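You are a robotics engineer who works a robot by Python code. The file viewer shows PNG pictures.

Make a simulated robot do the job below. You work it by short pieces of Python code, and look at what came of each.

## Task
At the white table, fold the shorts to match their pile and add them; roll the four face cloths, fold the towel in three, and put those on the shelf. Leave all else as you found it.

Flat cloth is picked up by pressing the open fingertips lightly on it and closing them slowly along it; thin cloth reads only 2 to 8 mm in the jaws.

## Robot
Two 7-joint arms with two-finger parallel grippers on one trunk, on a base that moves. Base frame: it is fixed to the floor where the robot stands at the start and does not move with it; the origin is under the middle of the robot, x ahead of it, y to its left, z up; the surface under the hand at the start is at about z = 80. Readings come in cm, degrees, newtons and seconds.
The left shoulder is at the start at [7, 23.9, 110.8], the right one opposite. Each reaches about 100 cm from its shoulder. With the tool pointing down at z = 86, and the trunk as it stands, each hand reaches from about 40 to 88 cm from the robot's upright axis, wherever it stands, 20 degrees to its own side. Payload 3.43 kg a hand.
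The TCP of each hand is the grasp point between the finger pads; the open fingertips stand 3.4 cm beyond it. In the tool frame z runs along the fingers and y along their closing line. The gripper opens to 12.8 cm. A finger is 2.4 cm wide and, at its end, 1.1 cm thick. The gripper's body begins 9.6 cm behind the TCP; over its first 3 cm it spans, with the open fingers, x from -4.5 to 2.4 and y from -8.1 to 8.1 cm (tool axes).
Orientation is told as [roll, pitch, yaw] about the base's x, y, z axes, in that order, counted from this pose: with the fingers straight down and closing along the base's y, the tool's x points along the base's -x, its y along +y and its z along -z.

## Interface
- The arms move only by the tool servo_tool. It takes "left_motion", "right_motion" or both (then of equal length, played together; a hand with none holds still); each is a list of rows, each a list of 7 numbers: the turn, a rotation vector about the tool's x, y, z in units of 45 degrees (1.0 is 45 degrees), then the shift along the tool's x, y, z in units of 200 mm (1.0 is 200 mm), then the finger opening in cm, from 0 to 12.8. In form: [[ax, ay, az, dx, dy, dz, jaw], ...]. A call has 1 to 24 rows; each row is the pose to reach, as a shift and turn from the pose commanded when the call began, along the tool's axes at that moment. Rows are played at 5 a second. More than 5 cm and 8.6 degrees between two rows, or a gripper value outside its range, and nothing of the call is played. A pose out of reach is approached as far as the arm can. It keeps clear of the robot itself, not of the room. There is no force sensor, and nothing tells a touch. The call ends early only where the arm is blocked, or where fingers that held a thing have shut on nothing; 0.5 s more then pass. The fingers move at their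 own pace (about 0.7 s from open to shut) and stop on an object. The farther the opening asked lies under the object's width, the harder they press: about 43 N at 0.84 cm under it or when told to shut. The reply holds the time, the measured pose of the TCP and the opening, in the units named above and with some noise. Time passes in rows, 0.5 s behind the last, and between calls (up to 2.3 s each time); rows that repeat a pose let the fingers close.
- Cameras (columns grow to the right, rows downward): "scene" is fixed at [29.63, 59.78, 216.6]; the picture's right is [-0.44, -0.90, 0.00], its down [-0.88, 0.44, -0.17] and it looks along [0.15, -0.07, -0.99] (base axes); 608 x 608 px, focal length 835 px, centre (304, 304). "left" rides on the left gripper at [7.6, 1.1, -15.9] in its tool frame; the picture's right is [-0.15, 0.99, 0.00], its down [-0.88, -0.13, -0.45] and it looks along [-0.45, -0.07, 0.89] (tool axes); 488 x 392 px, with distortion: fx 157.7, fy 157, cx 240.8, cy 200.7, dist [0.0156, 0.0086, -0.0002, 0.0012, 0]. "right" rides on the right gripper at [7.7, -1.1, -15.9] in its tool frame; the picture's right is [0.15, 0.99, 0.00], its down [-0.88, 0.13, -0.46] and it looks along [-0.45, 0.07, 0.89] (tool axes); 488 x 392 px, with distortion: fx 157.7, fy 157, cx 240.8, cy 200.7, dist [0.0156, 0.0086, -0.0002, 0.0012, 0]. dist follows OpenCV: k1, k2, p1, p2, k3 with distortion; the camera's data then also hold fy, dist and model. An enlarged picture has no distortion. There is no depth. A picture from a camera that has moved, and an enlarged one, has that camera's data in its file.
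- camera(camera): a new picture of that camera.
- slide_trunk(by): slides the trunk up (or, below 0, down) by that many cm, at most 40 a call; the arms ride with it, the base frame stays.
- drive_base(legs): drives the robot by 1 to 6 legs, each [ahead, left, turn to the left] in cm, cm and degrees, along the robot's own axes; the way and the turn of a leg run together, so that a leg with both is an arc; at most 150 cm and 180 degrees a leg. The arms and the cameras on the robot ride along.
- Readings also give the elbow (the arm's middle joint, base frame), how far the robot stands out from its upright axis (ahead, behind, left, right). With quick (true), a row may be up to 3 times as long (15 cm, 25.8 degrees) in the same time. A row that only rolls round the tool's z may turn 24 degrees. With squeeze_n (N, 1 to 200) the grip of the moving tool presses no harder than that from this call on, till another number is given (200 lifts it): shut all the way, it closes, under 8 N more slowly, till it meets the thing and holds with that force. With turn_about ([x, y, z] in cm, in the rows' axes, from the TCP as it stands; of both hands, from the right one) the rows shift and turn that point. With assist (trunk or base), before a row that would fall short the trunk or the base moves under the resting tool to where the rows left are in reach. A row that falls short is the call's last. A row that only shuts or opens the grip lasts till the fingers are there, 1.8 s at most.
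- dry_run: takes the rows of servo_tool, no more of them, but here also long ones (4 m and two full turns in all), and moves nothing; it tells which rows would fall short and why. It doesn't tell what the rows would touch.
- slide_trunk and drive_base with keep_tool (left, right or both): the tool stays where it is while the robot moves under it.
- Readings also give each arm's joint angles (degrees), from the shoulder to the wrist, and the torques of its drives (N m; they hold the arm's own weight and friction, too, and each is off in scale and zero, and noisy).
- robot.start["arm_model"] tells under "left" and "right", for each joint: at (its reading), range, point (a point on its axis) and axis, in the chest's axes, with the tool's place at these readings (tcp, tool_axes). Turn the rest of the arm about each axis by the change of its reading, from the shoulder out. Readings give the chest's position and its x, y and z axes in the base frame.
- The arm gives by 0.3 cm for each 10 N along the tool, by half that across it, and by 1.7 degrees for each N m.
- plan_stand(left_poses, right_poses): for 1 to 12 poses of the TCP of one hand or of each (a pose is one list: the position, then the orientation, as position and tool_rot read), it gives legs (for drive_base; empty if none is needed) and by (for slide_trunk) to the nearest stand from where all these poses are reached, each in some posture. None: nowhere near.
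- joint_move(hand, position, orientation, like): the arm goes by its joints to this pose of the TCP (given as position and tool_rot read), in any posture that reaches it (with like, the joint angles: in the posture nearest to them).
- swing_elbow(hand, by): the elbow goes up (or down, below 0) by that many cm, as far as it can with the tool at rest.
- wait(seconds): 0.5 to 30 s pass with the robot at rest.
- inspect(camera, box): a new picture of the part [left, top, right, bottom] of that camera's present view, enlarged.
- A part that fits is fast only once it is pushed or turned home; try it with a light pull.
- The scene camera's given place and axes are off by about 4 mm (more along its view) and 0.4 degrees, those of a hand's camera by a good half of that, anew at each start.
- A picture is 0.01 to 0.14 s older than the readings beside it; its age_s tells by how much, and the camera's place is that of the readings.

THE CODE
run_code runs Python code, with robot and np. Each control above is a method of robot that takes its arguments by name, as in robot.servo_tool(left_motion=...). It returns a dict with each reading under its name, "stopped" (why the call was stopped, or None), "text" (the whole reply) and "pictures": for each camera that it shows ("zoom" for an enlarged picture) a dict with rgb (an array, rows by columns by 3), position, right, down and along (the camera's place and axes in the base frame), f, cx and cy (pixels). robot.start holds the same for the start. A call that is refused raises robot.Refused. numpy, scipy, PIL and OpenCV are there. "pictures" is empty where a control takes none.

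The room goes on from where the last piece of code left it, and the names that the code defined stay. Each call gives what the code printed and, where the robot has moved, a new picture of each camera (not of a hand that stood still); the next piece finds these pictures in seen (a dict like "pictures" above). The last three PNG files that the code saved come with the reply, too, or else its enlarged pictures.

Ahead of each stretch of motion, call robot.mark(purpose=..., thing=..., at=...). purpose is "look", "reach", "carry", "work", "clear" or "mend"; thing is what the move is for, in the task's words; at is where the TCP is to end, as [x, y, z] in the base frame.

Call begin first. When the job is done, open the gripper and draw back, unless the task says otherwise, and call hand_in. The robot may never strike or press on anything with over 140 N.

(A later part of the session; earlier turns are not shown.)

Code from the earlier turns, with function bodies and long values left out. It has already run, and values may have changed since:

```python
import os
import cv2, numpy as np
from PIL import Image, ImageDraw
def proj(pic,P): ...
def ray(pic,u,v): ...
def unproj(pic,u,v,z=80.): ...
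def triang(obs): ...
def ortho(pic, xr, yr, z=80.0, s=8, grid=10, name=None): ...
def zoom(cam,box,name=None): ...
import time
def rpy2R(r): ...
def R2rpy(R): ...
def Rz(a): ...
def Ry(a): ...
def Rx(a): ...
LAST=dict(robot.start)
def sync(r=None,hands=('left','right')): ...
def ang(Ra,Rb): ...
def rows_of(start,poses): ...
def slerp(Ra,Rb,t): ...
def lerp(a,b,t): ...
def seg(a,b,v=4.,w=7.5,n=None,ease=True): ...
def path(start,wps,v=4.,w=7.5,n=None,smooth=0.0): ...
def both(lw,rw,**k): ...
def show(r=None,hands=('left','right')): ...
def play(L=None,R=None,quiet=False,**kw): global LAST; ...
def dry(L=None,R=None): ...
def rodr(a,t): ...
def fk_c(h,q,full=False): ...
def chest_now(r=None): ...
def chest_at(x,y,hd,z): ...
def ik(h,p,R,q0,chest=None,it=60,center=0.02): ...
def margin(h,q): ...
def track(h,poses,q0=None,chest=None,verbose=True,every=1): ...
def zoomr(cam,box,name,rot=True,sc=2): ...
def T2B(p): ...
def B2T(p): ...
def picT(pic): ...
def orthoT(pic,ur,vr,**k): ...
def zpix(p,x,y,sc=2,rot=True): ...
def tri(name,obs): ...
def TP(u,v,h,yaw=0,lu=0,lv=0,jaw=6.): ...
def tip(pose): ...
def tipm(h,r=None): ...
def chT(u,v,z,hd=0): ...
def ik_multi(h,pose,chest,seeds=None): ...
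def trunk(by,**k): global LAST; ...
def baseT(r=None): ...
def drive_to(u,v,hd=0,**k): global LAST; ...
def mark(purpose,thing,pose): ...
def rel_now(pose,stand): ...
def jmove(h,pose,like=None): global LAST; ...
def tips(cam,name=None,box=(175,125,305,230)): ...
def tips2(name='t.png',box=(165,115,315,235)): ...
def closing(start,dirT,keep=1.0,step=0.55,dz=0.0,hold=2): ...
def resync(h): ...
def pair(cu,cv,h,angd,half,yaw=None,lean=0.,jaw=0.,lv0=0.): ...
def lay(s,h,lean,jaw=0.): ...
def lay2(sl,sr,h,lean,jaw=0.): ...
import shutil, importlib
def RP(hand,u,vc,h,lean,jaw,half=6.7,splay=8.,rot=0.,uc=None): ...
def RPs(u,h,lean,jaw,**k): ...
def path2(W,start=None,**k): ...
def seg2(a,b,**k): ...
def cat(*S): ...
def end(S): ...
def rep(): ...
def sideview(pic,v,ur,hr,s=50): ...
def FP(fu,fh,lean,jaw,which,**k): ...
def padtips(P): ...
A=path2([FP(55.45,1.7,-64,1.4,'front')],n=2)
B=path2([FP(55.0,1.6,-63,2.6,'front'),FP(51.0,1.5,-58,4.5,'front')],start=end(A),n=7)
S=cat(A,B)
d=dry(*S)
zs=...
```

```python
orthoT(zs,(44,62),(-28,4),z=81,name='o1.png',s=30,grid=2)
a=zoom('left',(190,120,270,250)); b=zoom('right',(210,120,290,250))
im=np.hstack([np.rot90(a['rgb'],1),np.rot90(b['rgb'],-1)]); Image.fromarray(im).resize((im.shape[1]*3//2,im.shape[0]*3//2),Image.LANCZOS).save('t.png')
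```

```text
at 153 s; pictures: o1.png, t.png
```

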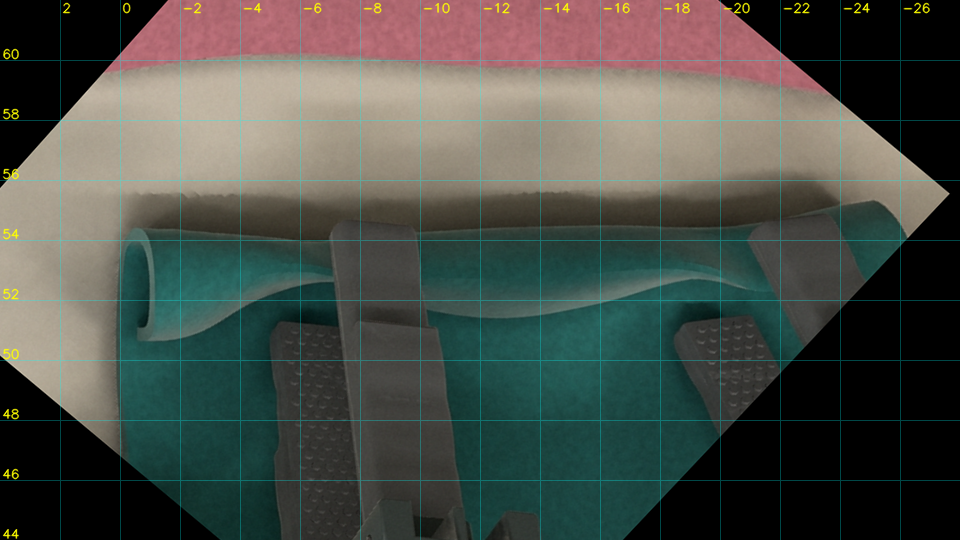

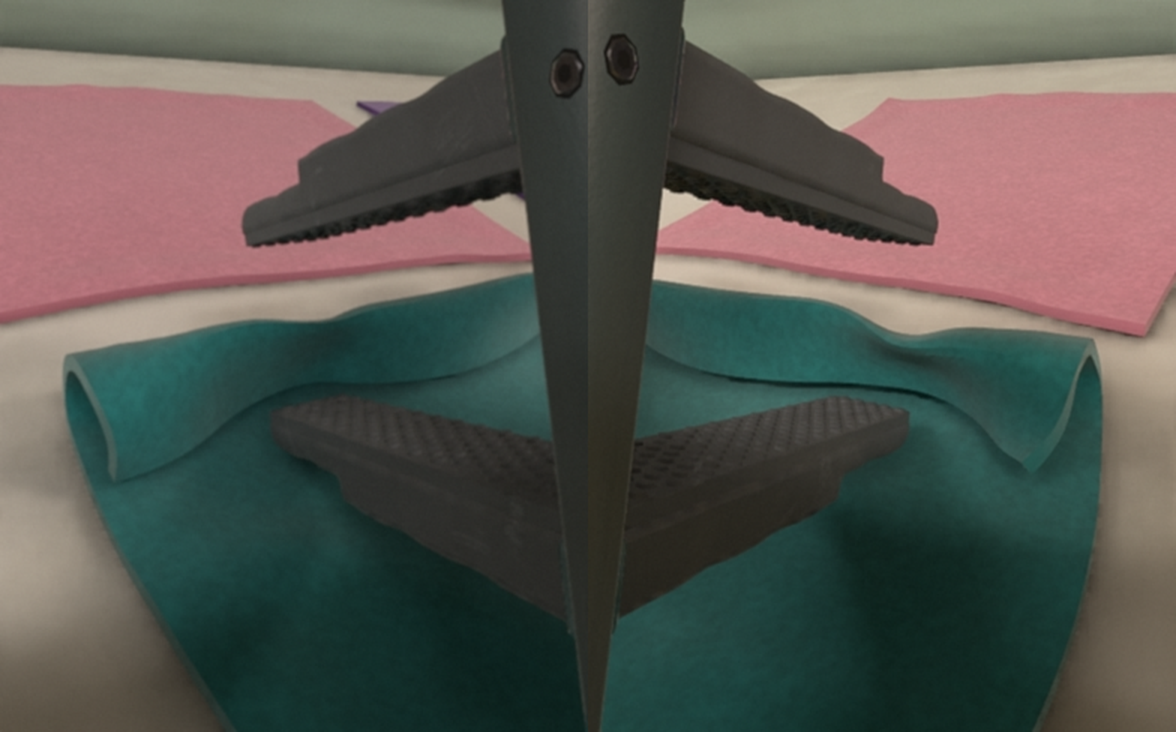

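```python
def toolview(pic,h,x=1.2,yr=(-9,9),zr=(-11,5),s=45,r=None):
    r=r or LAST; p=np.array(r[h+'_position']); Rr=rpy2R(r[h+'_tool_rot'])
    ys=np.arange(yr[0],yr[1],1/s); zs_=np.arange(zr[0],zr[1],1/s); Z,Y=np.meshgrid(zs_,ys,indexing='ij')
    P=p+np.stack([np.full_like(Y,x),Y,Z],-1)@Rr.T
    uv=proj(pic,P).astype(np.float32); im=cv2.remap(np.ascontiguousarray(pic['rgb']),uv[...,0],uv[...,1],cv2.INTER_CUBIC); im=np.clip(im.astype(float)*1.6,0,255).astype(np.uint8); ov=im.copy()
    for y in range(yr[0],yr[1]+1): c=int((y-yr[0])*s); cv2.line(ov,(c,0),(c,im.shape[0]),(255,255,0),1)
    for z in range(zr[0],zr[1]+1): c=int((z-zr[0])*s); cv2.line(ov,(0,c),(im.shape[1],c),(255,255,0),1)
    im=cv2.addWeighted(im,0.8,ov,0.2,0)
    for y in range(yr[0],yr[1]+1): cv2.putText(im,str(y),(int((y-yr[0])*s)+2,12),0,0.4,(255,0,0),1)
    for z in range(zr[0],zr[1]+1): cv2.putText(im,str(z),(2,int((z-zr[0])*s)-2),0,0.4,(255,0,0),1)
    return im
a=zoom('left',(130,150,360,290)); b=zoom('right',(130,150,360,290))
Image.fromarray(toolview(a,'left',yr=(-7,7),s=55)).save('o1.png'); Image.fromarray(toolview(b,'right',yr=(-7,7),s=55)).save('o2.png')
```

```text
at 153 s; pictures: o1.png, o2.png
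```

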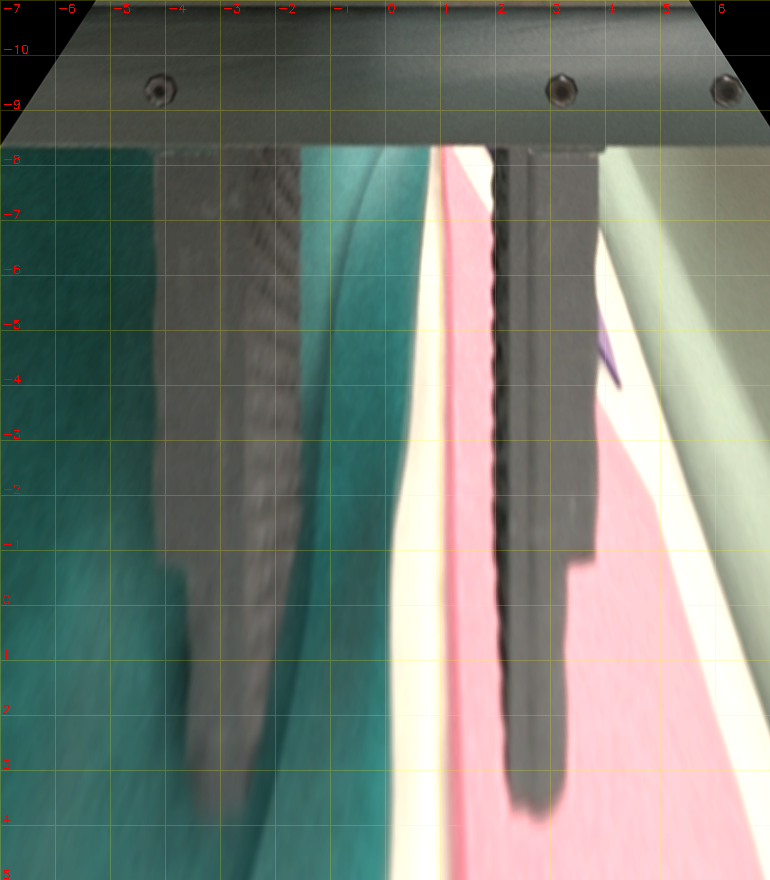

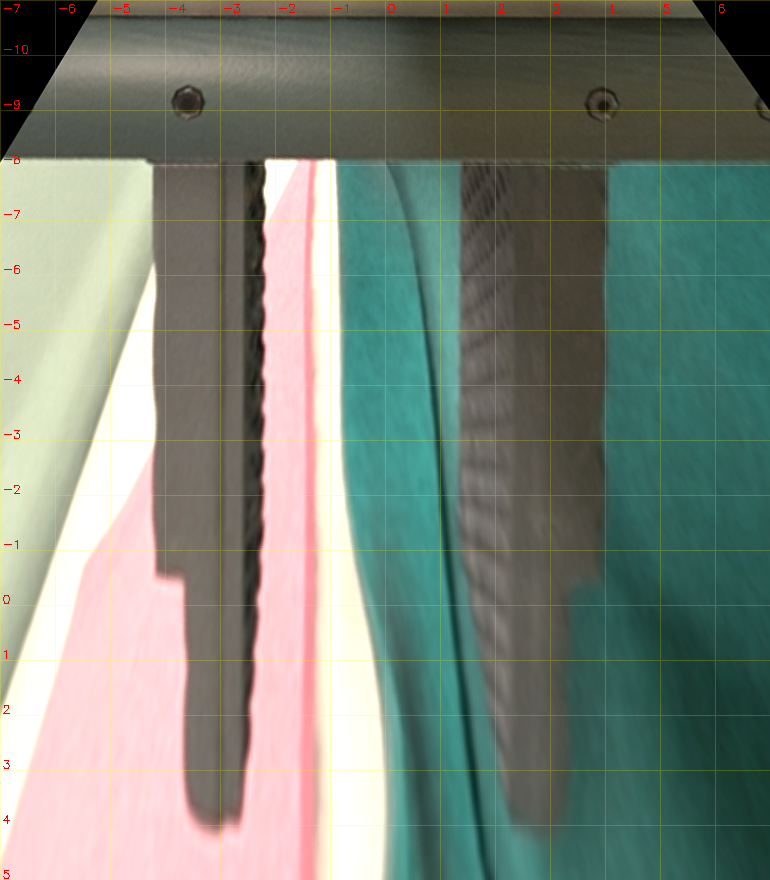

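```python
src='''
import numpy as np
from PIL import Image, ImageDraw
class Sim:
    def __init__(s,X,c=1.5,mt=0.4,mc=0.6,mf=0.9,r=0.145,L=26.3):
        s.X=np.array(X,float); s.N=N=len(X); s.V=np.zeros_like(s.X); s.l=L/(N-1); s.m=s.l; s.g=981.
        s.kb=c**3*s.g/s.l; s.ks=1500*s.g; s.kc=700*s.g; s.mt,s.mc,s.mf,s.r=mt,mc,mf,r; s.dt=2.5e-4
        s.bt=np.zeros(N); s.bc=np.zeros(N*1); s.bcc=np.zeros((N,N)); s.bf=np.zeros((4,N))
        i=np.arange(N)[:,None]; j=np.arange(N-1)[None,:]; s.ok=(np.abs(i-j-0.5)>1.6); s.k=0; s.Fn=0
    def pairs(s):
        X=s.X; M=(X[1:]+X[:-1])/2; d=np.linalg.norm(X[:,None]-M[None],axis=2)
        s.pi,s.pj=np.nonzero((d<s.l*0.5+0.65)&s.ok)
    def step(s,caps,capv):
        X,V,dt=s.X,s.V,s.dt; F=np.zeros_like(X); F[:,1]-=s.m*s.g; F-=2.0*s.m*V
        E=X[1:]-X[:-1]; l=np.sqrt((E*E).sum(1)); T=E/l[:,None]; dV=V[1:]-V[:-1]
        f=(s.ks*(l-s.l)+200*(dV*T).sum(1))[:,None]*T; F[:-1]+=f; F[1:]-=f
        Nn=np.stack([-T[:,1],T[:,0]],1)
        th=np.arctan2(T[:-1,0]*T[1:,1]-T[:-1,1]*T[1:,0],(T[:-1]*T[1:]).sum(1)); om=(dV*Nn).sum(1)/l
        Mo=s.kb*(th+0.004*(om[1:]-om[:-1])); q=np.zeros(len(l)); q[:-1]+=Mo; q[1:]-=Mo
        f=(q/l)[:,None]*Nn; F[1:]+=f; F[:-1]-=f
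        fn=np.maximum(0,s.kc*(s.r-X[:,1])-150*V[:,1])*(X[:,1]<s.r); s.bt=np.clip(s.bt+V[:,0]*dt,-s.mt*fn/s.kc,s.mt*fn/s.kc)
        F[:,1]+=fn; F[:,0]-=s.kc*s.bt
        if s.k%20==0: s.pairs()
        s.k+=1
        i,j=s.pi,s.pj
        if len(i):
            D=X[i]-X[j]; t=np.clip((D*T[j]).sum(1)/l[j],0,1); D=D-t[:,None]*E[j]; d=np.sqrt((D*D).sum(1))+1e-9; a=d<2*s.r
            old=s.bcc[i,j]; s.bcc[i,j]=0
            if a.any():
                i,j,t,D,d,old=i[a],j[a],t[a],D[a],d[a],old[a]; n=D/d[:,None]; tt=np.stack([-n[:,1],n[:,0]],1)
                rv=V[i]-V[j]*(1-t)[:,None]-V[j+1]*t[:,None]; k=s.kc*0.5
                fn=np.maximum(0,k*(2*s.r-d)-60*(rv*n).sum(1)); b=np.clip(old+(rv*tt).sum(1)*dt,-s.mc*fn/k,s.mc*fn/k); s.bcc[i,j]=b
                f=fn[:,None]*n-(k*b)[:,None]*tt
                np.add.at(F,i,f); np.add.at(F,j,-f*(1-t)[:,None]); np.add.at(F,j+1,-f*t[:,None])
        if caps is not None:
            A,B,R=caps; e=B-A; D=X[None]-A[:,None]; t=np.clip((D*e[:,None]).sum(2)/(e*e).sum(1)[:,None],0,1)
            D=D-t[...,None]*e[:,None]; d=np.sqrt((D*D).sum(2))+1e-9; pen=R[:,None]+s.r-d
            if (pen>0).any():
                n=D/d[...,None]; tt=np.stack([-n[...,1],n[...,0]],2); rv=V[None]-(capv[0][:,None]*(1-t[...,None])+capv[1][:,None]*t[...,None])
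                fn=np.maximum(0,s.kc*pen-100*(rv*n).sum(2))*(pen>0); s.bf=np.clip(s.bf+(rv*tt).sum(2)*dt,-s.mf*fn/s.kc,s.mf*fn/s.kc)
                F+=(fn[...,None]*n-(s.kc*s.bf)[...,None]*tt).sum(0); s.Fn=fn.sum()/s.g
            else: s.bf[:]=0; s.Fn=0
        V+=F*(dt/s.m); X+=V*dt
    def run(s,g0,g1,T):
        n=int(T/s.dt)
        if g0 is None:
            for k in range(n): s.step(None,None)
            return
        m=max(1,n//40); c0=caps_of(g0)
        for a in range(m):
            c1=caps_of(np.array(g0)+(np.array(g1)-np.array(g0))*(a+1)/m); v=((c1[0]-c0[0])/(40*s.dt),(c1[1]-c0[1])/(40*s.dt))
            for k in range(40): s.step((c0[0]+v[0]*k*s.dt,c0[1]+v[1]*k*s.dt,c0[2]),v)
            c0=c1
    def turn(s):
        E=np.diff(s.X,axis=0); a=np.unwrap(np.arctan2(E[:,1],E[:,0])); return np.degrees(a[-1]-a[0])
def caps_of(g):
    u,h,lean,jaw=g; a=np.radians(lean); up=np.array([np.sin(a),np.cos(a)]); y=np.array([np.cos(a),-np.sin(a)]); c=np.array([u,h]); A=[];B=[];R=[]
    for sg in (-1,1):
        p=c+sg*y*(jaw/2+0.5); A.append(p+up*0.5); B.append(p+up*5); R.append(0.5)
        p=c+sg*y*(jaw/2+0.8); A.append(p+up*5.0); B.append(p+up*13); R.append(0.8)
    return np.array(A),np.array(B),np.array(R)
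def draw(frames,ur=(28,66),name='sim.png',s=13,H=9,cols=3):
    w=int((ur[1]-ur[0])*s); hh=int((H+1)*s); rows=(len(frames)+cols-1)//cols
    im=Image.new('RGB',(w*cols,hh*rows),'white')
    for k,(X,g,txt) in enumerate(frames):
        t=Image.new('RGB',(w,hh),'white'); d=ImageDraw.Draw(t); f=lambda p:((p[0]-ur[0])*s,(H-p[1])*s)
        d.line([f((ur[0],0)),f((ur[1],0))],fill='black')
        for u in range(ur[0],ur[1],2): d.line([f((u,0)),f((u,-0.3 if u%10 else -0.8))],fill='black')
        if g is not None:
            A,B,R=caps_of(g)
            for a,b,r in zip(A,B,R):
                d.line([f(a),f(b)],fill='gray',width=int(2*r*s)); d.ellipse([f(a+[-r,r]),f(a+[r,-r])],fill='gray')
        d.line([f(p) for p in X],fill='teal',width=max(2,int(0.24*s))); d.text((3,2),txt,fill='red'); d.rectangle([0,0,w-1,hh-1],outline='lightgray')
        im.paste(t,((k%cols)*w,(k//cols)*hh))
    im.save(name)
def curve(turns,N=40,L=26.3,nose=54.3,r=0.145):
    """turns: list of (length, degrees) from the flat part toward the inner edge"""
    l=L/(N-1); tot=sum(a for a,b in turns); ss=np.r_[0,L-tot+np.r_[0,np.cumsum([a for a,b in turns])]]; th=np.radians(np.r_[0,0,np.cumsum([b for a,b in turns])])
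    t=np.interp((np.arange(N-1)+.5)*l,ss,th); X=np.vstack([[0,0],np.cumsum(l*np.stack([np.cos(t),np.sin(t)],1),0)]); X[:,1]+=r; X[:,0]+=nose-X[:,0].max(); return X
'''
open('csim.py','w').write(src)
import sys; sys.path.insert(0,os.getcwd())
import csim; importlib.reload(csim)
fr=[]; t0=time.time()
for c in (1.2,1.5,1.8):
    for tr in ([(3.0,170),(7.0,15)],[(3.5,200),(3.8,25)],[(1.6,90),(1.4,20),(2.0,160),(1.2,0)]):
        s=csim.Sim(csim.curve(tr),c=c); s.run(None,None,0.8); fr.append((s.X.copy(),None,'c%.1f turn %d h %.1f'%(c,s.turn(),s.X[:,1].max()+.15)))
csim.draw(fr); print(time.time()-t0)
```

```text
3.201061964035034
at 153 s; pictures: sim.png
```

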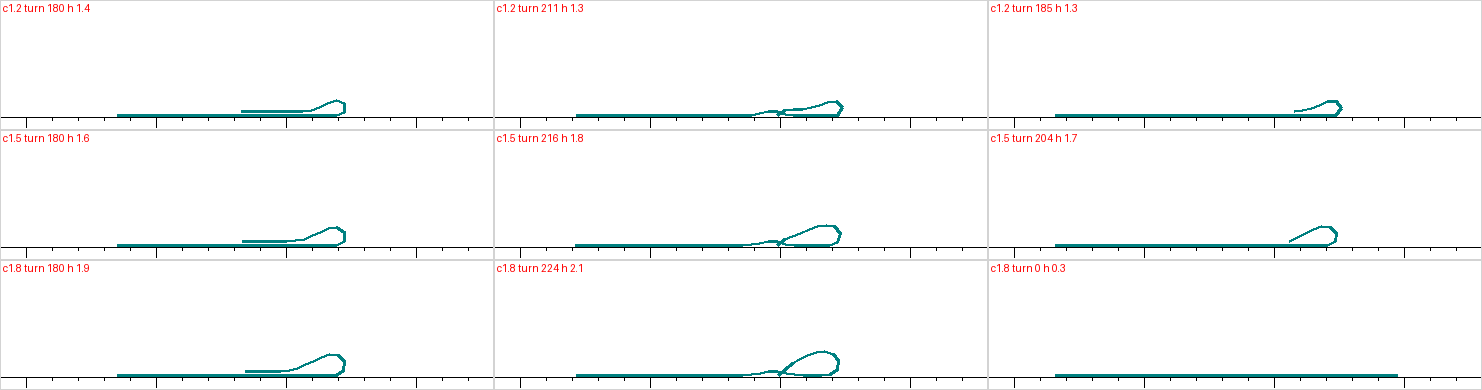

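```python
src=src.replace("r=0.145,L=26.3):\n        s.X","r=0.145,L=26.3,k0=0.25):\n        s.k0=k0; s.tp=None\n        s.X")
src=src.replace("Mo=s.kb*(th+0.004*(om[1:]-om[:-1]));","s.tp=th.copy() if s.tp is None else s.tp; lim=s.k0*s.l/2; s.tp=np.clip(s.tp,th-lim,th+lim); Mo=s.kb*(th+2*(th-s.tp)+0.004*(om[1:]-om[:-1]));")
open('csim.py','w').write(src); importlib.reload(csim)
def palm(uc,hp,zc,lean=-88,jaw=11):
    """gripper pose whose lower finger's back, zc cm from the tip, is at (uc,hp) (thick part's depth)"""
    a=np.radians(lean); up=np.array([np.sin(a),np.cos(a)]); y=np.array([np.cos(a),-np.sin(a)])
    c=np.array([uc,hp])-up*zc+y*(jaw/2+1.6); return (c[0],c[1],lean,jaw)
starts={'loop':[(1.4,80),(1.3,30),(2.0,170),(0.9,0)],'flap':[(3.6,185),(3.0,25)]}
fr=[]; t0=time.time()
for nm in starts:
  for h0,h1 in ((1.6,2.9),(1.2,2.2)):
    s=csim.Sim(csim.curve(starts[nm]),c=1.4,k0=0.4,mc=0.8); s.run(None,None,0.4); fr.append((s.X.copy(),None,'%s turn %d h %.1f'%(nm,s.turn(),s.X[:,1].max()+.15)))
    g=palm(53.3,3,11); g1=palm(53.3,h0,11); s.run(g,g1,0.3); g=g1
    for k in range(1,6):
        f=k/5; d=10*f; hp=h0+(h1-h0)*f-(0.55 if 11-d<4.0 else 0); g1=palm(53.3-d,hp,11-d); s.run(g,g1,0.5); g=g1
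        fr.append((s.X.copy(),g,'turn %d N %.0f'%(s.turn(),s.Fn)))
csim.draw(fr,cols=3); print(time.time()-t0)
```

```text
Traceback (most recent call last):
  File "code68", line 4, in <module>
    open('csim.py','w').write(src); importlib.reload(csim)
                                    ~~~~~~~~~~~~~~~~^^^^^^
ImportError: module csim not in sys.modules
at 153 s; pictures: none, as the robot has not moved
```

```python
import types
csim=types.ModuleType('csim'); exec(src,csim.__dict__)
def palm(uc,hp,zc,lean=-88,jaw=11):
    a=np.radians(lean); up=np.array([np.sin(a),np.cos(a)]); y=np.array([np.cos(a),-np.sin(a)])
    c=np.array([uc,hp])-up*zc+y*(jaw/2+1.6); return (c[0],c[1],lean,jaw)
starts={'loop':[(1.4,80),(1.3,30),(2.0,170),(0.9,0)],'flap':[(3.6,185),(3.0,25)]}
fr=[]; t0=time.time()
for nm in starts:
  for h0,h1 in ((1.6,2.9),(1.2,2.2)):
    s=csim.Sim(csim.curve(starts[nm]),c=1.4,k0=0.4,mc=0.8); s.run(None,None,0.4); fr.append((s.X.copy(),None,'%s turn %d h %.1f'%(nm,s.turn(),s.X[:,1].max()+.15)))
    g=palm(53.3,3,11); g1=palm(53.3,h0,11); s.run(g,g1,0.3); g=g1
    for k in range(1,6):
        f=k/5; d=10*f; hp=h0+(h1-h0)*f-(0.55 if 11-d<4.0 else 0); g1=palm(53.3-d,hp,11-d); s.run(g,g1,0.5); g=g1
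        fr.append((s.X.copy(),g,'turn %d N %.0f'%(s.turn(),s.Fn)))
csim.draw(fr,cols=3); print(time.time()-t0)
```

```text
8.074759006500244
at 153 s; pictures: sim.png
```

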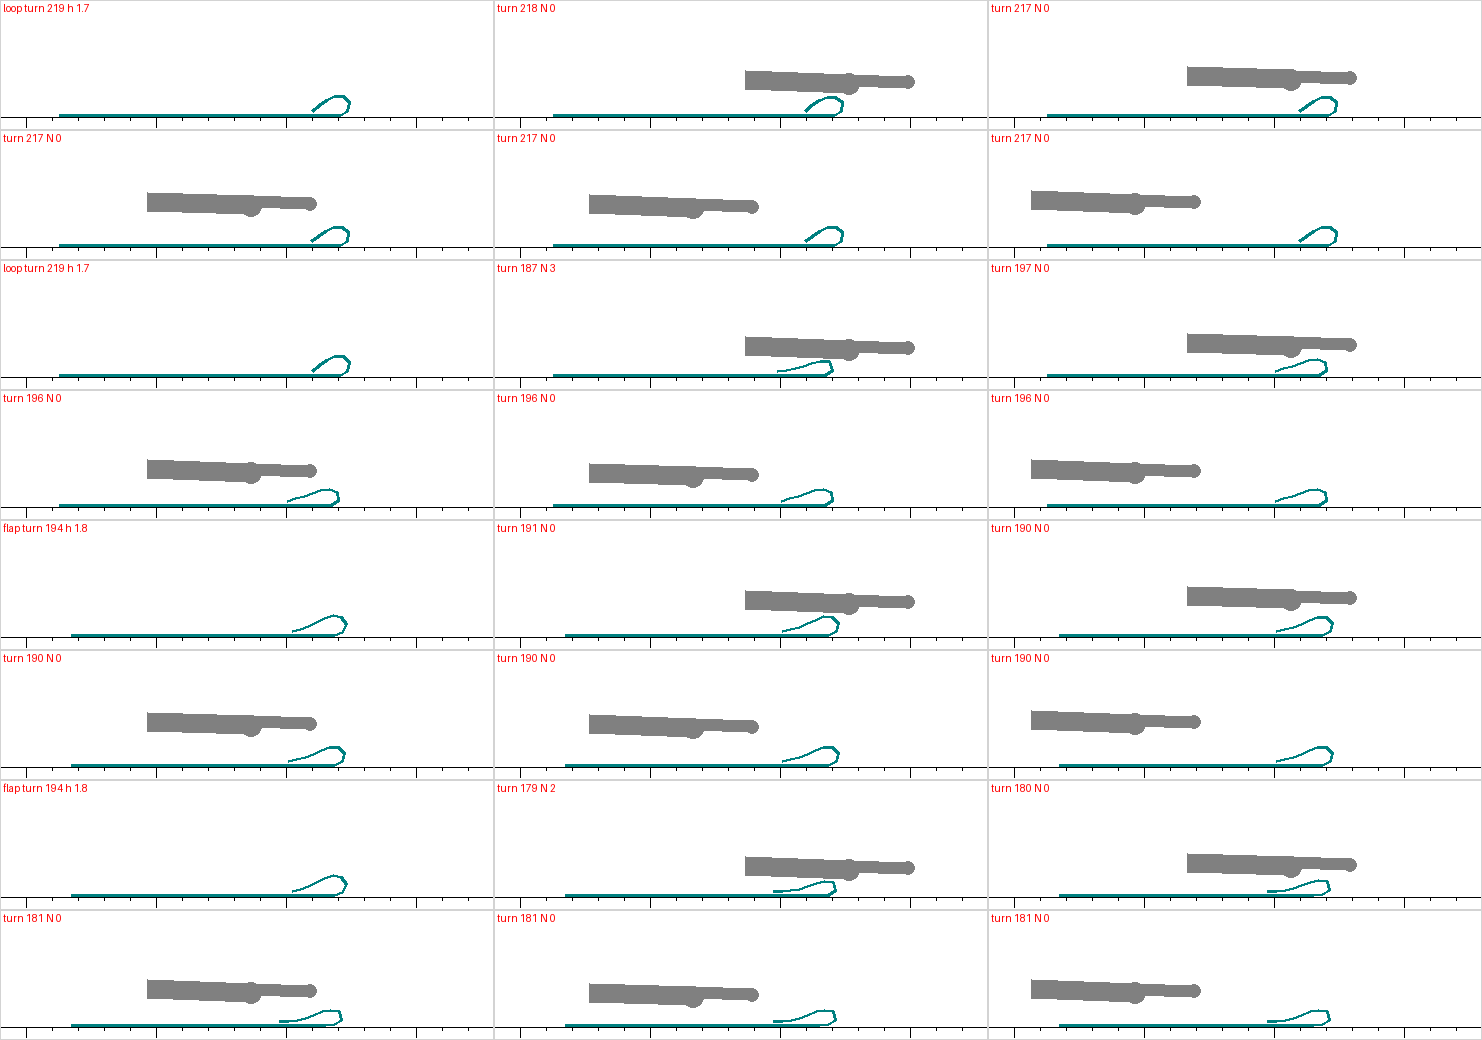

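```python
def geom(s):
    X=s.X; E=np.diff(X,axis=0); a=np.degrees(np.unwrap(np.arctan2(E[:,1],E[:,0]))); k=np.argmax(a>45); Y=X[k:]
    return Y[:,0].min()-.15,Y[:,0].max()+.15,Y[:,1].max()+.15
def fp2(fu,fh,lean,jaw,which):
    a=np.radians(lean); sg=-1 if which=='front' else 1
    return (fu-sg*jaw/2*np.cos(a),fh+sg*jaw/2*np.sin(a),lean,jaw)
def go(s,g,W,sp=1.0):
    for w in W:
        T=max(0.12,np.hypot(w[0]-g[0],w[1]-g[1])/6,abs(w[2]-g[2])/60,abs(w[3]-g[3])/5)/sp; s.run(g,w,T); g=w
    return g
def bstep(s,fr,lean0,gap,fin=-64,topple=0,tag='',hf=0.45):
    uf,ur_,H=geom(s); a=np.radians(lean0); j0=min(8,(ur_-uf+1.4)/np.cos(a))
    hr=0.12+0.95*np.sin(a) if lean0>3 else hf
    g0=fp2(ur_+0.4,hr+4,lean0,j0,'rear'); g=go(s,g0,[fp2(ur_+0.4,hr,lean0,j0,'rear')])
    g=go(s,g,[fp2(ur_-0.1,hr+(0.15 if lean0<=3 else 0),lean0,gap,'rear')]); fr.append((s.X.copy(),g,tag+' grip turn %d'%s.turn()))
    uc=g[0]
    def low(le): return 0.55+(gap/2+0.95)*abs(np.sin(np.radians(le)))+0.1
    W=[(uc+0.0,max(low(le),g[1]),le,gap) for le in (0,-20,-40,fin)]
    g=go(s,g,W); fr.append((s.X.copy(),g,'turned %d'%s.turn()))
    fu=g[0]-gap/2*np.cos(np.radians(fin)); fh=g[1]-gap/2*abs(np.sin(np.radians(fin)))
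    if topple:
        g=go(s,g,[fp2(fu-0.3,fh,fin,gap+topple,'front'),fp2(fu-5,fh,fin,gap+topple,'front'),fp2(fu-6,fh+2,fin,gap+2,'front')])
    else:
        g=go(s,g,[fp2(fu-0.3,fh,fin,gap+1.5,'front'),fp2(fu-4.5,fh,fin,gap+3,'front')])
    s.run(None,None,0.3); uf,ur_,H=geom(s); fr.append((s.X.copy(),g,'rel turn %d w %.1f h %.1f left %.1f'%(s.turn(),ur_-uf,H,ur_-s.X[0,0])))
t0=time.time(); fr=[]
for top in (0,0.5):
    s=csim.Sim(csim.curve(starts['loop']),c=1.4,k0=0.5,mc=0.8); s.run(None,None,0.4)
    for k,(l0,gap) in enumerate([(0,1.0),(10,1.5),(20,2.0),(25,2.4),(25,2.6)]): bstep(s,fr,l0,gap,topple=top,tag='%d'%k)
csim.draw(fr,cols=6,ur=(42,62),s=12,H=7); print(time.time()-t0)
```

```text
17.420876264572144
at 153 s; pictures: sim.png
```

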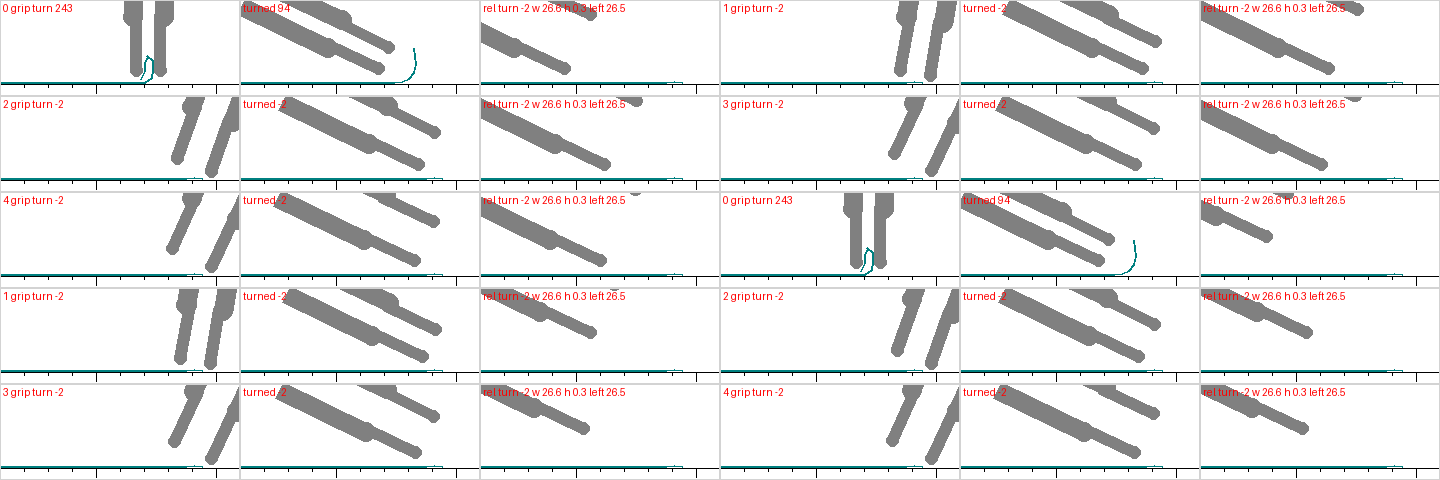

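```python
def grip(s,g,ur_,hr,lean,Fmax=150,which='rear',gmin=0.3):
    j=g[3]
    while j>gmin:
        j2=j-0.1; g1=fp2(ur_,hr,lean,j2,which); s.run(g,g1,0.03); g=g1; j=j2
        if s.Fn>Fmax: break
    return g
def bstep(s,fr,lean0,fin=-64,topple=0,tag='',hf=0.45,Fmax=150,adv=0.):
    uf,ur_,H=geom(s); a=np.radians(lean0); j0=min(8,(ur_-uf+1.4)/np.cos(a))
    hr=0.12+0.95*np.sin(a) if lean0>3 else hf
    g0=fp2(ur_+0.3,hr+4,lean0,j0,'rear'); g=go(s,g0,[fp2(ur_+0.3,hr,lean0,j0,'rear')])
    g=grip(s,g,ur_+0.3,hr,lean0,Fmax); gap=g[3]; fr.append((s.X.copy(),g,tag+' gap %.1f turn %d'%(gap,s.turn())))
    uc=g[0]
    def low(le): return 0.55+(gap/2+0.95)*abs(np.sin(np.radians(le)))+0.1
    W=[(uc-adv*(lean0-le)/(lean0-fin),max(low(le),g[1]),le,gap) for le in (0,-20,-40,fin)]
    g=go(s,g,W); fr.append((s.X.copy(),g,'turned %d'%s.turn()))
    fu=g[0]-gap/2*np.cos(np.radians(fin)); fh=g[1]-gap/2*abs(np.sin(np.radians(fin)))
    if topple:
        g=go(s,g,[fp2(fu-0.3,fh,fin,gap+topple,'front'),fp2(fu-5,fh,fin,gap+topple,'front'),fp2(fu-6,fh+2,fin,gap+2,'front')])
    else:
        g=go(s,g,[fp2(fu-0.3,fh,fin,gap+1.5,'front'),fp2(fu-4.5,fh,fin,gap+3,'front')])
    s.run(None,None,0.3); uf,ur_,H=geom(s); fr.append((s.X.copy(),g,'rel turn %d w %.1f h %.1f left %.1f'%(s.turn(),ur_-uf,H,ur_-s.X[0,0])))
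import copy
t0=time.time(); fr=[]; keep={}
for top in (0,0.6):
    s=csim.Sim(csim.curve(starts['loop']),c=1.4,k0=0.5,mc=0.8); s.run(None,None,0.4)
    for k,l0 in enumerate([0,0,15,20,20,20]): bstep(s,fr,l0,topple=top,tag='%d'%k); keep[top,k]=copy.deepcopy(s)
csim.draw(fr,cols=6,ur=(44,62),s=14,H=7); print(time.time()-t0)
```

```text
23.067354917526245
at 153 s; pictures: sim.png
```

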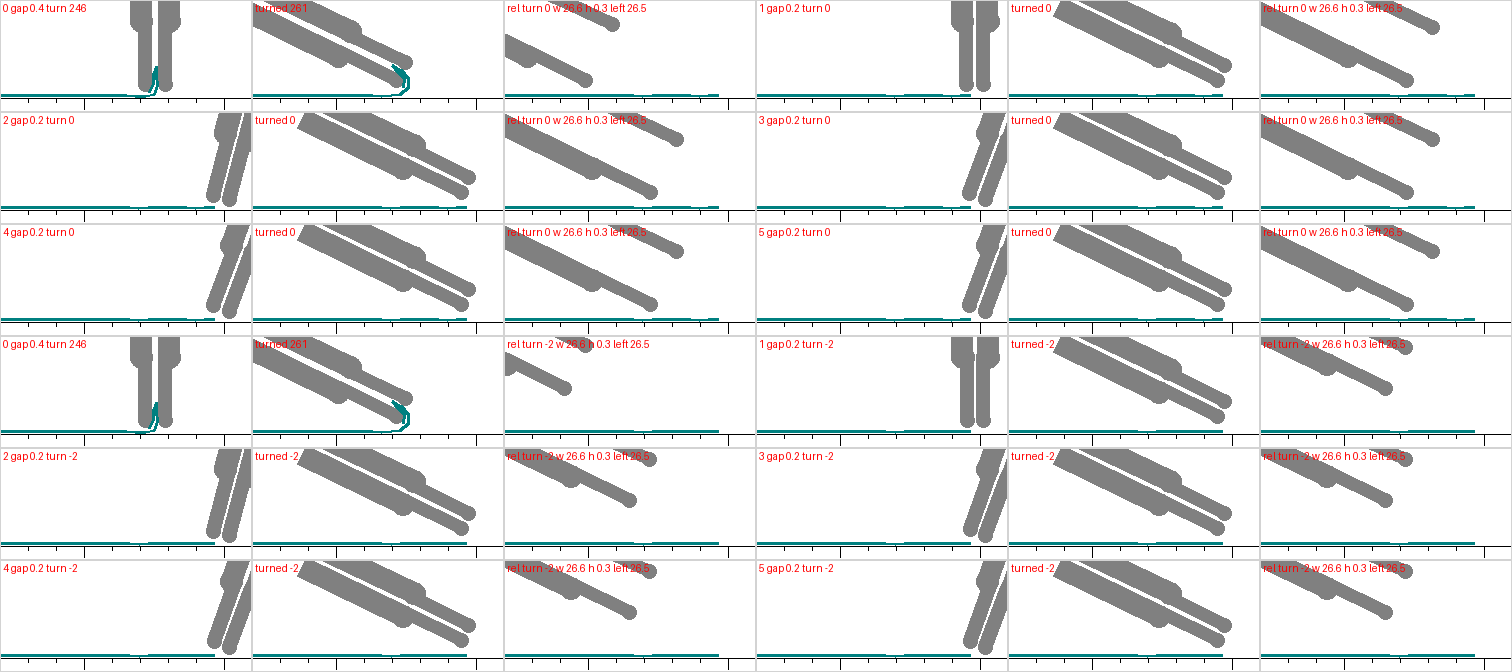

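```python
a=zoom('left',(195,120,255,170)); b=zoom('right',(230,120,290,170)); z1_=zoom('scene',(485,165,545,225))
Image.fromarray(np.hstack([a['rgb'],b['rgb']])).save('t.png'); Image.fromarray(z1_['rgb']).save('zs.png')
```

```text
at 153 s; pictures: t.png, zs.png
```

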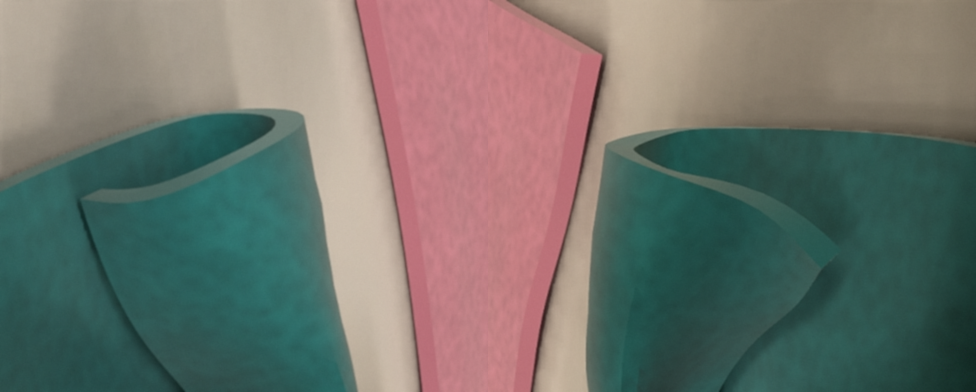

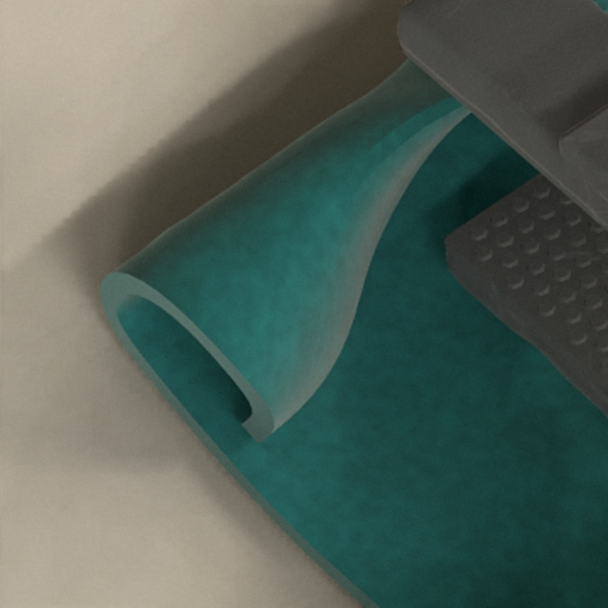

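```python
cs=np.array([(252,430),(263,414),(255,392),(232,360),(200,326),(165,298),(135,283),(116,283),(109,298),(116,324),(140,360),(190,425),(260,510)],float)
cl=np.array([(87,197),(105,196),(140,194),(180,183),(220,166),(255,149),(280,134),(289,122),(280,113),(250,111),(200,117),(140,132),(70,156),(0,187)],float)
tt=np.linspace(0,len(cl)-1,400); cld=np.stack([np.interp(tt,np.arange(len(cl)),cl[:,k]) for k in (0,1)],1)
for p in cs:
    o=np.array(z1_['position']); d=ray(z1_,*p); zz=np.arange(79.5,84.5,0.02); P=o+np.outer((zz-o[2])/d[2],d)
    D=np.linalg.norm(proj(a,P)[:,None]-cld[None],axis=2).min(1)
    loc=[i for i in range(1,len(D)-1) if D[i]<=D[i-1] and D[i]<=D[i+1] and D[i]<25]
    out=[]
    for i in loc:
        q=np.round(B2T(P[i])-[0,0,80],1)
        if not out or abs(q[2]-out[-1][0][2])>0.25: out.append((q,round(D[i])))
    print(p,out)
```

```text
[252. 430.] [(array([50.9, -0.7,  0.7]), 0), (array([50.7,  0.4,  3.8]), 0)]
[263. 414.] [(array([50.9, -0.6,  2. ]), 0), (array([50.8,  0.3,  4.2]), 0)]
[255. 392.] [(array([51.2, -0.2,  3.3]), 5)]
[232. 360.] [(array([51.9, -0.5,  2.8]), 10)]
[200. 326.] [(array([52.7, -0.7,  2.2]), 9)]
[165. 298.] [(array([53.5, -1.1,  0.8]), 3), (array([53.5, -1. ,  1.1]), 3), (array([53.5, -0.9,  1.4]), 2)]
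[135. 283.] [(array([53.9, -0.5,  1.9]), 0)]
[116. 283.] [(array([54.2, -0.4,  1.4]), 0)]
[109. 298.] [(array([54.1, -0.4,  0.7]), 1)]
[116. 324.] [(array([53.8, -0.5,  0. ]), 2), (array([53.7, -0.4,  0.3]), 1)]
[140. 360.] [(array([53. , -0.4, -0. ]), 1)]
[190. 425.] [(array([51.7, -0.4, -0.3]), 3), (array([51.7, -0.3, -0. ]), 0)]
[260. 510.] [(array([49.8, -0.3, -0.3]), 2), (array([49.8, -0.2,  0. ]), 4)]
at 153 s; pictures: none, as the robot has not moved
```

```python
def replay(c,k0,mc,mf=1.0,mt=0.4):
    X=csim.curve([(1.2,90),(2.6,0),(0.7,180),(2.7,0)],nose=55.75)
    s=csim.Sim(X,c=c,k0=k0,mc=mc,mf=mf,mt=mt); g=(55.5,0.55,0,0.75); g=go(s,g,[(55.5,0.55,0,0.45)])
    g=go(s,g,[(56.3,3.4,-22,.45),(56.4,2.9,-45,.45),(55.6,2.0,-64,.45)],sp=1.5); f1=(s.X.copy(),g,'c%.1f k%.1f mc%.1f'%(c,k0,mc))
    g=go(s,g,[fp2(55.45,1.7,-64,1.4,'front'),fp2(55,1.6,-63,2.6,'front'),fp2(51,1.5,-58,4.5,'front')]); s.run(None,None,0.3)
    uf,ur_,H=geom(s); return s,[f1,(s.X.copy(),g,'turn %d w %.1f h %.1f'%(s.turn(),ur_-uf,H))]
t0=time.time(); fr=[]
for c in (1.2,1.6,2.0):
    for k0,mc in ((0.0,1.2),(0.3,1.2),(0.6,0.7),(0.6,1.2),(1.0,0.7),(1.0,1.2)):
        s,f=replay(c,k0,mc); fr+=f
csim.draw(fr,cols=6,ur=(44,62),s=14,H=7); print(time.time()-t0)
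```

```text
23.772772312164307
at 153 s; pictures: sim.png
```

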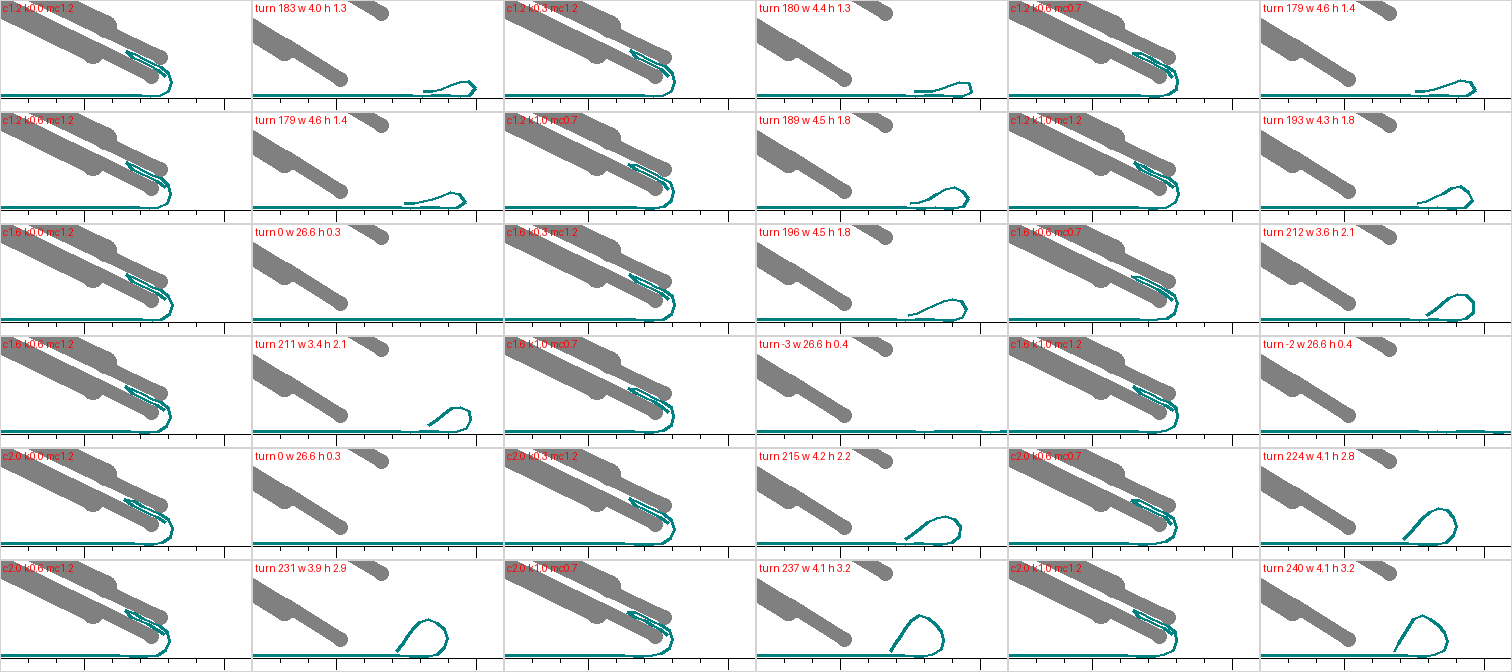

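```python
def start_oval(c,k0,mc,mf=1.0,mt=0.4,wid=1.0):
    X=csim.curve([(3.6,180),(wid,0),(2.0,100),(0.75,0)]); s=csim.Sim(X,c=c,k0=k0,mc=mc,mf=mf,mt=mt)
    s.tp=None; e=s.X[-1].copy(); e[1]=0.43
    for k in range(1600):
        s.step(None,None); s.X[-1,0]=e[0]; s.V[-1,0]=0; s.V*=0.98
        if s.X[-1,1]>e[1]+0.1: s.X[-1,1]-=0.002
    return s,e
def stroke(s,fr,h0,h1,e=None,D=10,z0=11.,n=4,tag=''):
    uf,ur_,H=geom(s); uc=ur_-1.3
    g=palm(uc,H+0.2,z0); g1=palm(uc,h0,z0)
    if e is None: s.run(g,g1,0.25)
    else:
        for k in range(25): s.run(np.array(g)+(np.array(g1)-g)*k/25,np.array(g)+(np.array(g1)-g)*(k+1)/25,0.0101); s.X[-1,0]=e[0]; s.V[-1]=0
    g=g1; fr.append((s.X.copy(),g,tag+' H %.1f N %.0f'%(H,s.Fn)))
    m=20
    for k in range(1,m+1):
        f=k/m; d=D*f; hp=h0+(h1-h0)*f-0.55*np.clip((4.8-(z0-d))/1.5,0,1); g1=palm(uc-d,hp,z0-d); s.run(g,g1,0.11); g=g1
        if k%(m//n)==0: fr.append((s.X.copy(),g,'turn %d N %.0f tail %.1f'%(s.turn(),s.Fn,s.X[0,0])))
    g1=(g[0],g[1]+2.5,g[2],g[3]); s.run(g,g1,0.3); s.run(None,None,0.6); uf,ur_,H=geom(s); fr.append((s.X.copy(),g1,'rel turn %d w %.1f h %.1f'%(s.turn(),ur_-uf,H)))
t0=time.time(); fr=[]
for c,k0,mc in ((1.5,0.5,1.0),(1.3,0.3,0.7),(1.8,0.5,1.0)):
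    for h0,h1 in ((2.0,2.9),(1.6,2.3)):
        s,e=start_oval(c,k0,mc); stroke(s,fr,h0,h1,e,tag='c%.1f'%c)
csim.draw(fr,cols=6,ur=(36,58),s=11,H=6); print(time.time()-t0)
```

```text
13.785773038864136
at 153 s; pictures: sim.png
```

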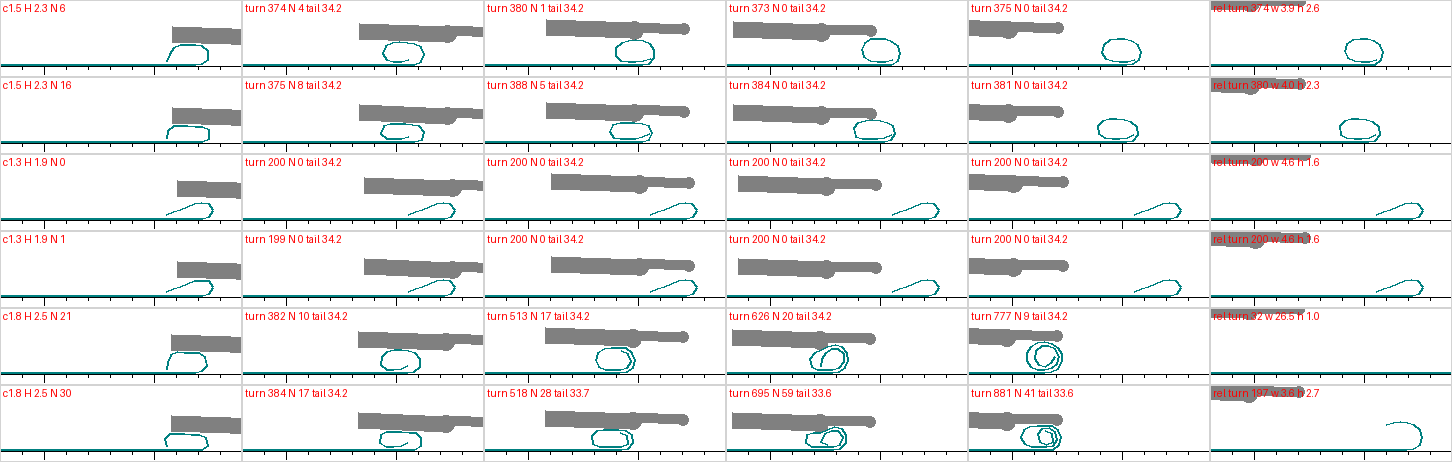

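```python
def PALM(uc,hp,zc,lean=-87,jaw=11,splay=5.,half=6.0,**k):
    g=palm(uc,hp,zc,lean,jaw); return RPs(g[0],g[1],lean,jaw,splay=splay,half=half,**k)
def palm_stroke(uc,h0,h1,D=10.,z0=11.5,step=0.6,**k):
    n=int(np.ceil(D/step)); W=[]
    for i in range(1,n+1):
        f=i/n; f=f-0.3*np.sin(2*np.pi*f)/(2*np.pi); d=D*f
        W.append(PALM(uc-d,h0+(h1-h0)*f-0.5*np.clip((4.6-(z0-d))/1.5,0,1),z0-d,**k))
    return [w[0] for w in W],[w[1] for w in W]
A=path2([FP(50.5,4.0,-66,7,'front'),PALM(53.3,4.0,6,lean=-80,jaw=10),PALM(53.3,3.6,11.5),PALM(53.3,1.9,11.5)],v=2.5,smooth=1.5)
B=palm_stroke(53.3,1.9,2.5)
S=cat(A,B); print(len(A[0]),len(B[0]))
q,w_,m=track('left',S[0],every=4); d=dry(*S)
```

```text
8 17
0 [49.  6. 87.] [ 43.  32. -90. 132. -19. -91.  -3.] err 0.0 0.0 m (12, 4) elb [22. 37. 96.] wr [28.  4. 98.]
4 [57.  7. 90.] [ 28.  26. -69. 120. -38. -74. -16.] err 0.0 0.0 m (24, 4) elb [17. 32. 89.] wr [34.  3. 94.]
8 [61.  8. 89.] [ 23.  22. -62. 109. -49. -61. -12.] err 0.0 0.0 m (35, 4) elb [15. 29. 87.] wr [38.  4. 90.]
12 [57.  7. 89.] [ 16.  22. -58. 115. -52. -60. -17.] err 0.0 0.0 m (29, 4) elb [11. 28. 85.] wr [34.  3. 90.]
16 [51.  5. 89.] [  8.  21. -56. 122. -57. -60. -22.] err 0.0 0.0 m (22, 4) elb [ 5. 26. 83.] wr [28.  2. 90.]
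20 [46.  4. 89.] [ -0.  21. -56. 126. -63. -59. -23.] err 0.0 0.0 m (18, 4) elb [-0. 24. 83.] wr [23.  1. 90.]
24 [42.  3. 89.] [ -6.  20. -56. 129. -67. -58. -24.] err 0.0 0.0 m (15, 4) elb [-4. 23. 83.] wr [19. -0. 90.]
every row is in reach
at 153 s; pictures: scene
```

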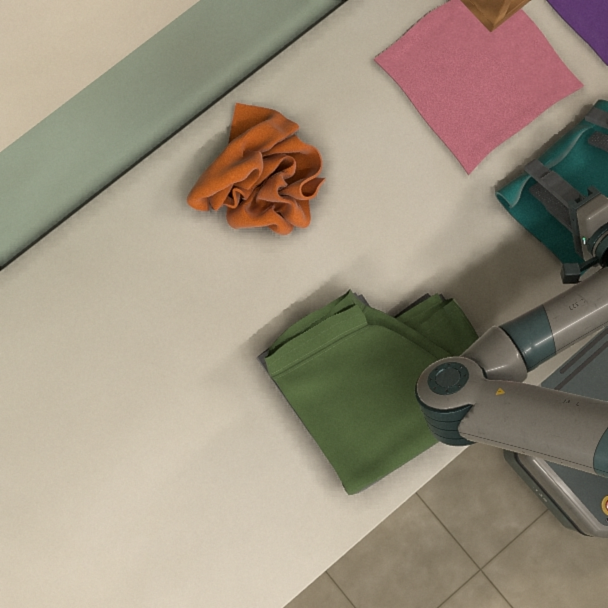

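```python
A=path2([FP(50.5,4.2,-66,7,'front'),PALM(53.3,4.2,6,lean=-80,jaw=10),PALM(53.3,3.5,11.5)],v=2.5,smooth=1.5)
mark('work','face cloths',PALM(43.3,2,1.5)[1])
play(*A); rep()
print([np.round(B2T(LAST[h+'_elbow']),1) for h in ('left','right')])
def ends(name='t.png',box=(215,60,400,230)):
    l,t,r_,bt=box
    a=zoom('left',(482-r_,t,482-l,bt)); b=zoom('right',box)
    im=np.hstack([np.rot90(a['rgb'],1),np.rot90(b['rgb'],-1)]); Image.fromarray(im).resize((im.shape[1]*3//2,im.shape[0]*3//2),Image.LANCZOS).save(name); return a,b
a,b=ends(box=(250,100,400,290))
```

```text
left [61.61, 7.88, 90.16] [86.9, -0.4, -81.1] gap 11.02 err [-0.02 -0.13 -0.01] 0.3 q [54.9, 26.5, -100.7, 110.9, -37.5, -85.9, 11.4] elb [28.5, 35.5, 100.2]
right [64.65, -4.28, 90.14] [-87.1, -0.4, 108.5] gap 11.02 err [ 0.04 -0.06 -0.03] 0.2 q [55.2, 28.5, -101.3, 111.8, -37.8, -85.8, 12.4] elb [47.9, -43.9, 100.7]
t 154.9 base [0.19, -13.09, 14.0] chest [0.63, -12.85, 123.55] stopped None
tips [array([65.11, -7.21,  9.98]), array([ 65.18, -19.18,   9.97])] gaps 11.02 11.02
[array([ 36.1,  27.7, 100.2]), array([ 36.1, -54. , 100.7])]
at 155 s; pictures: scene, right, left, t.png
```

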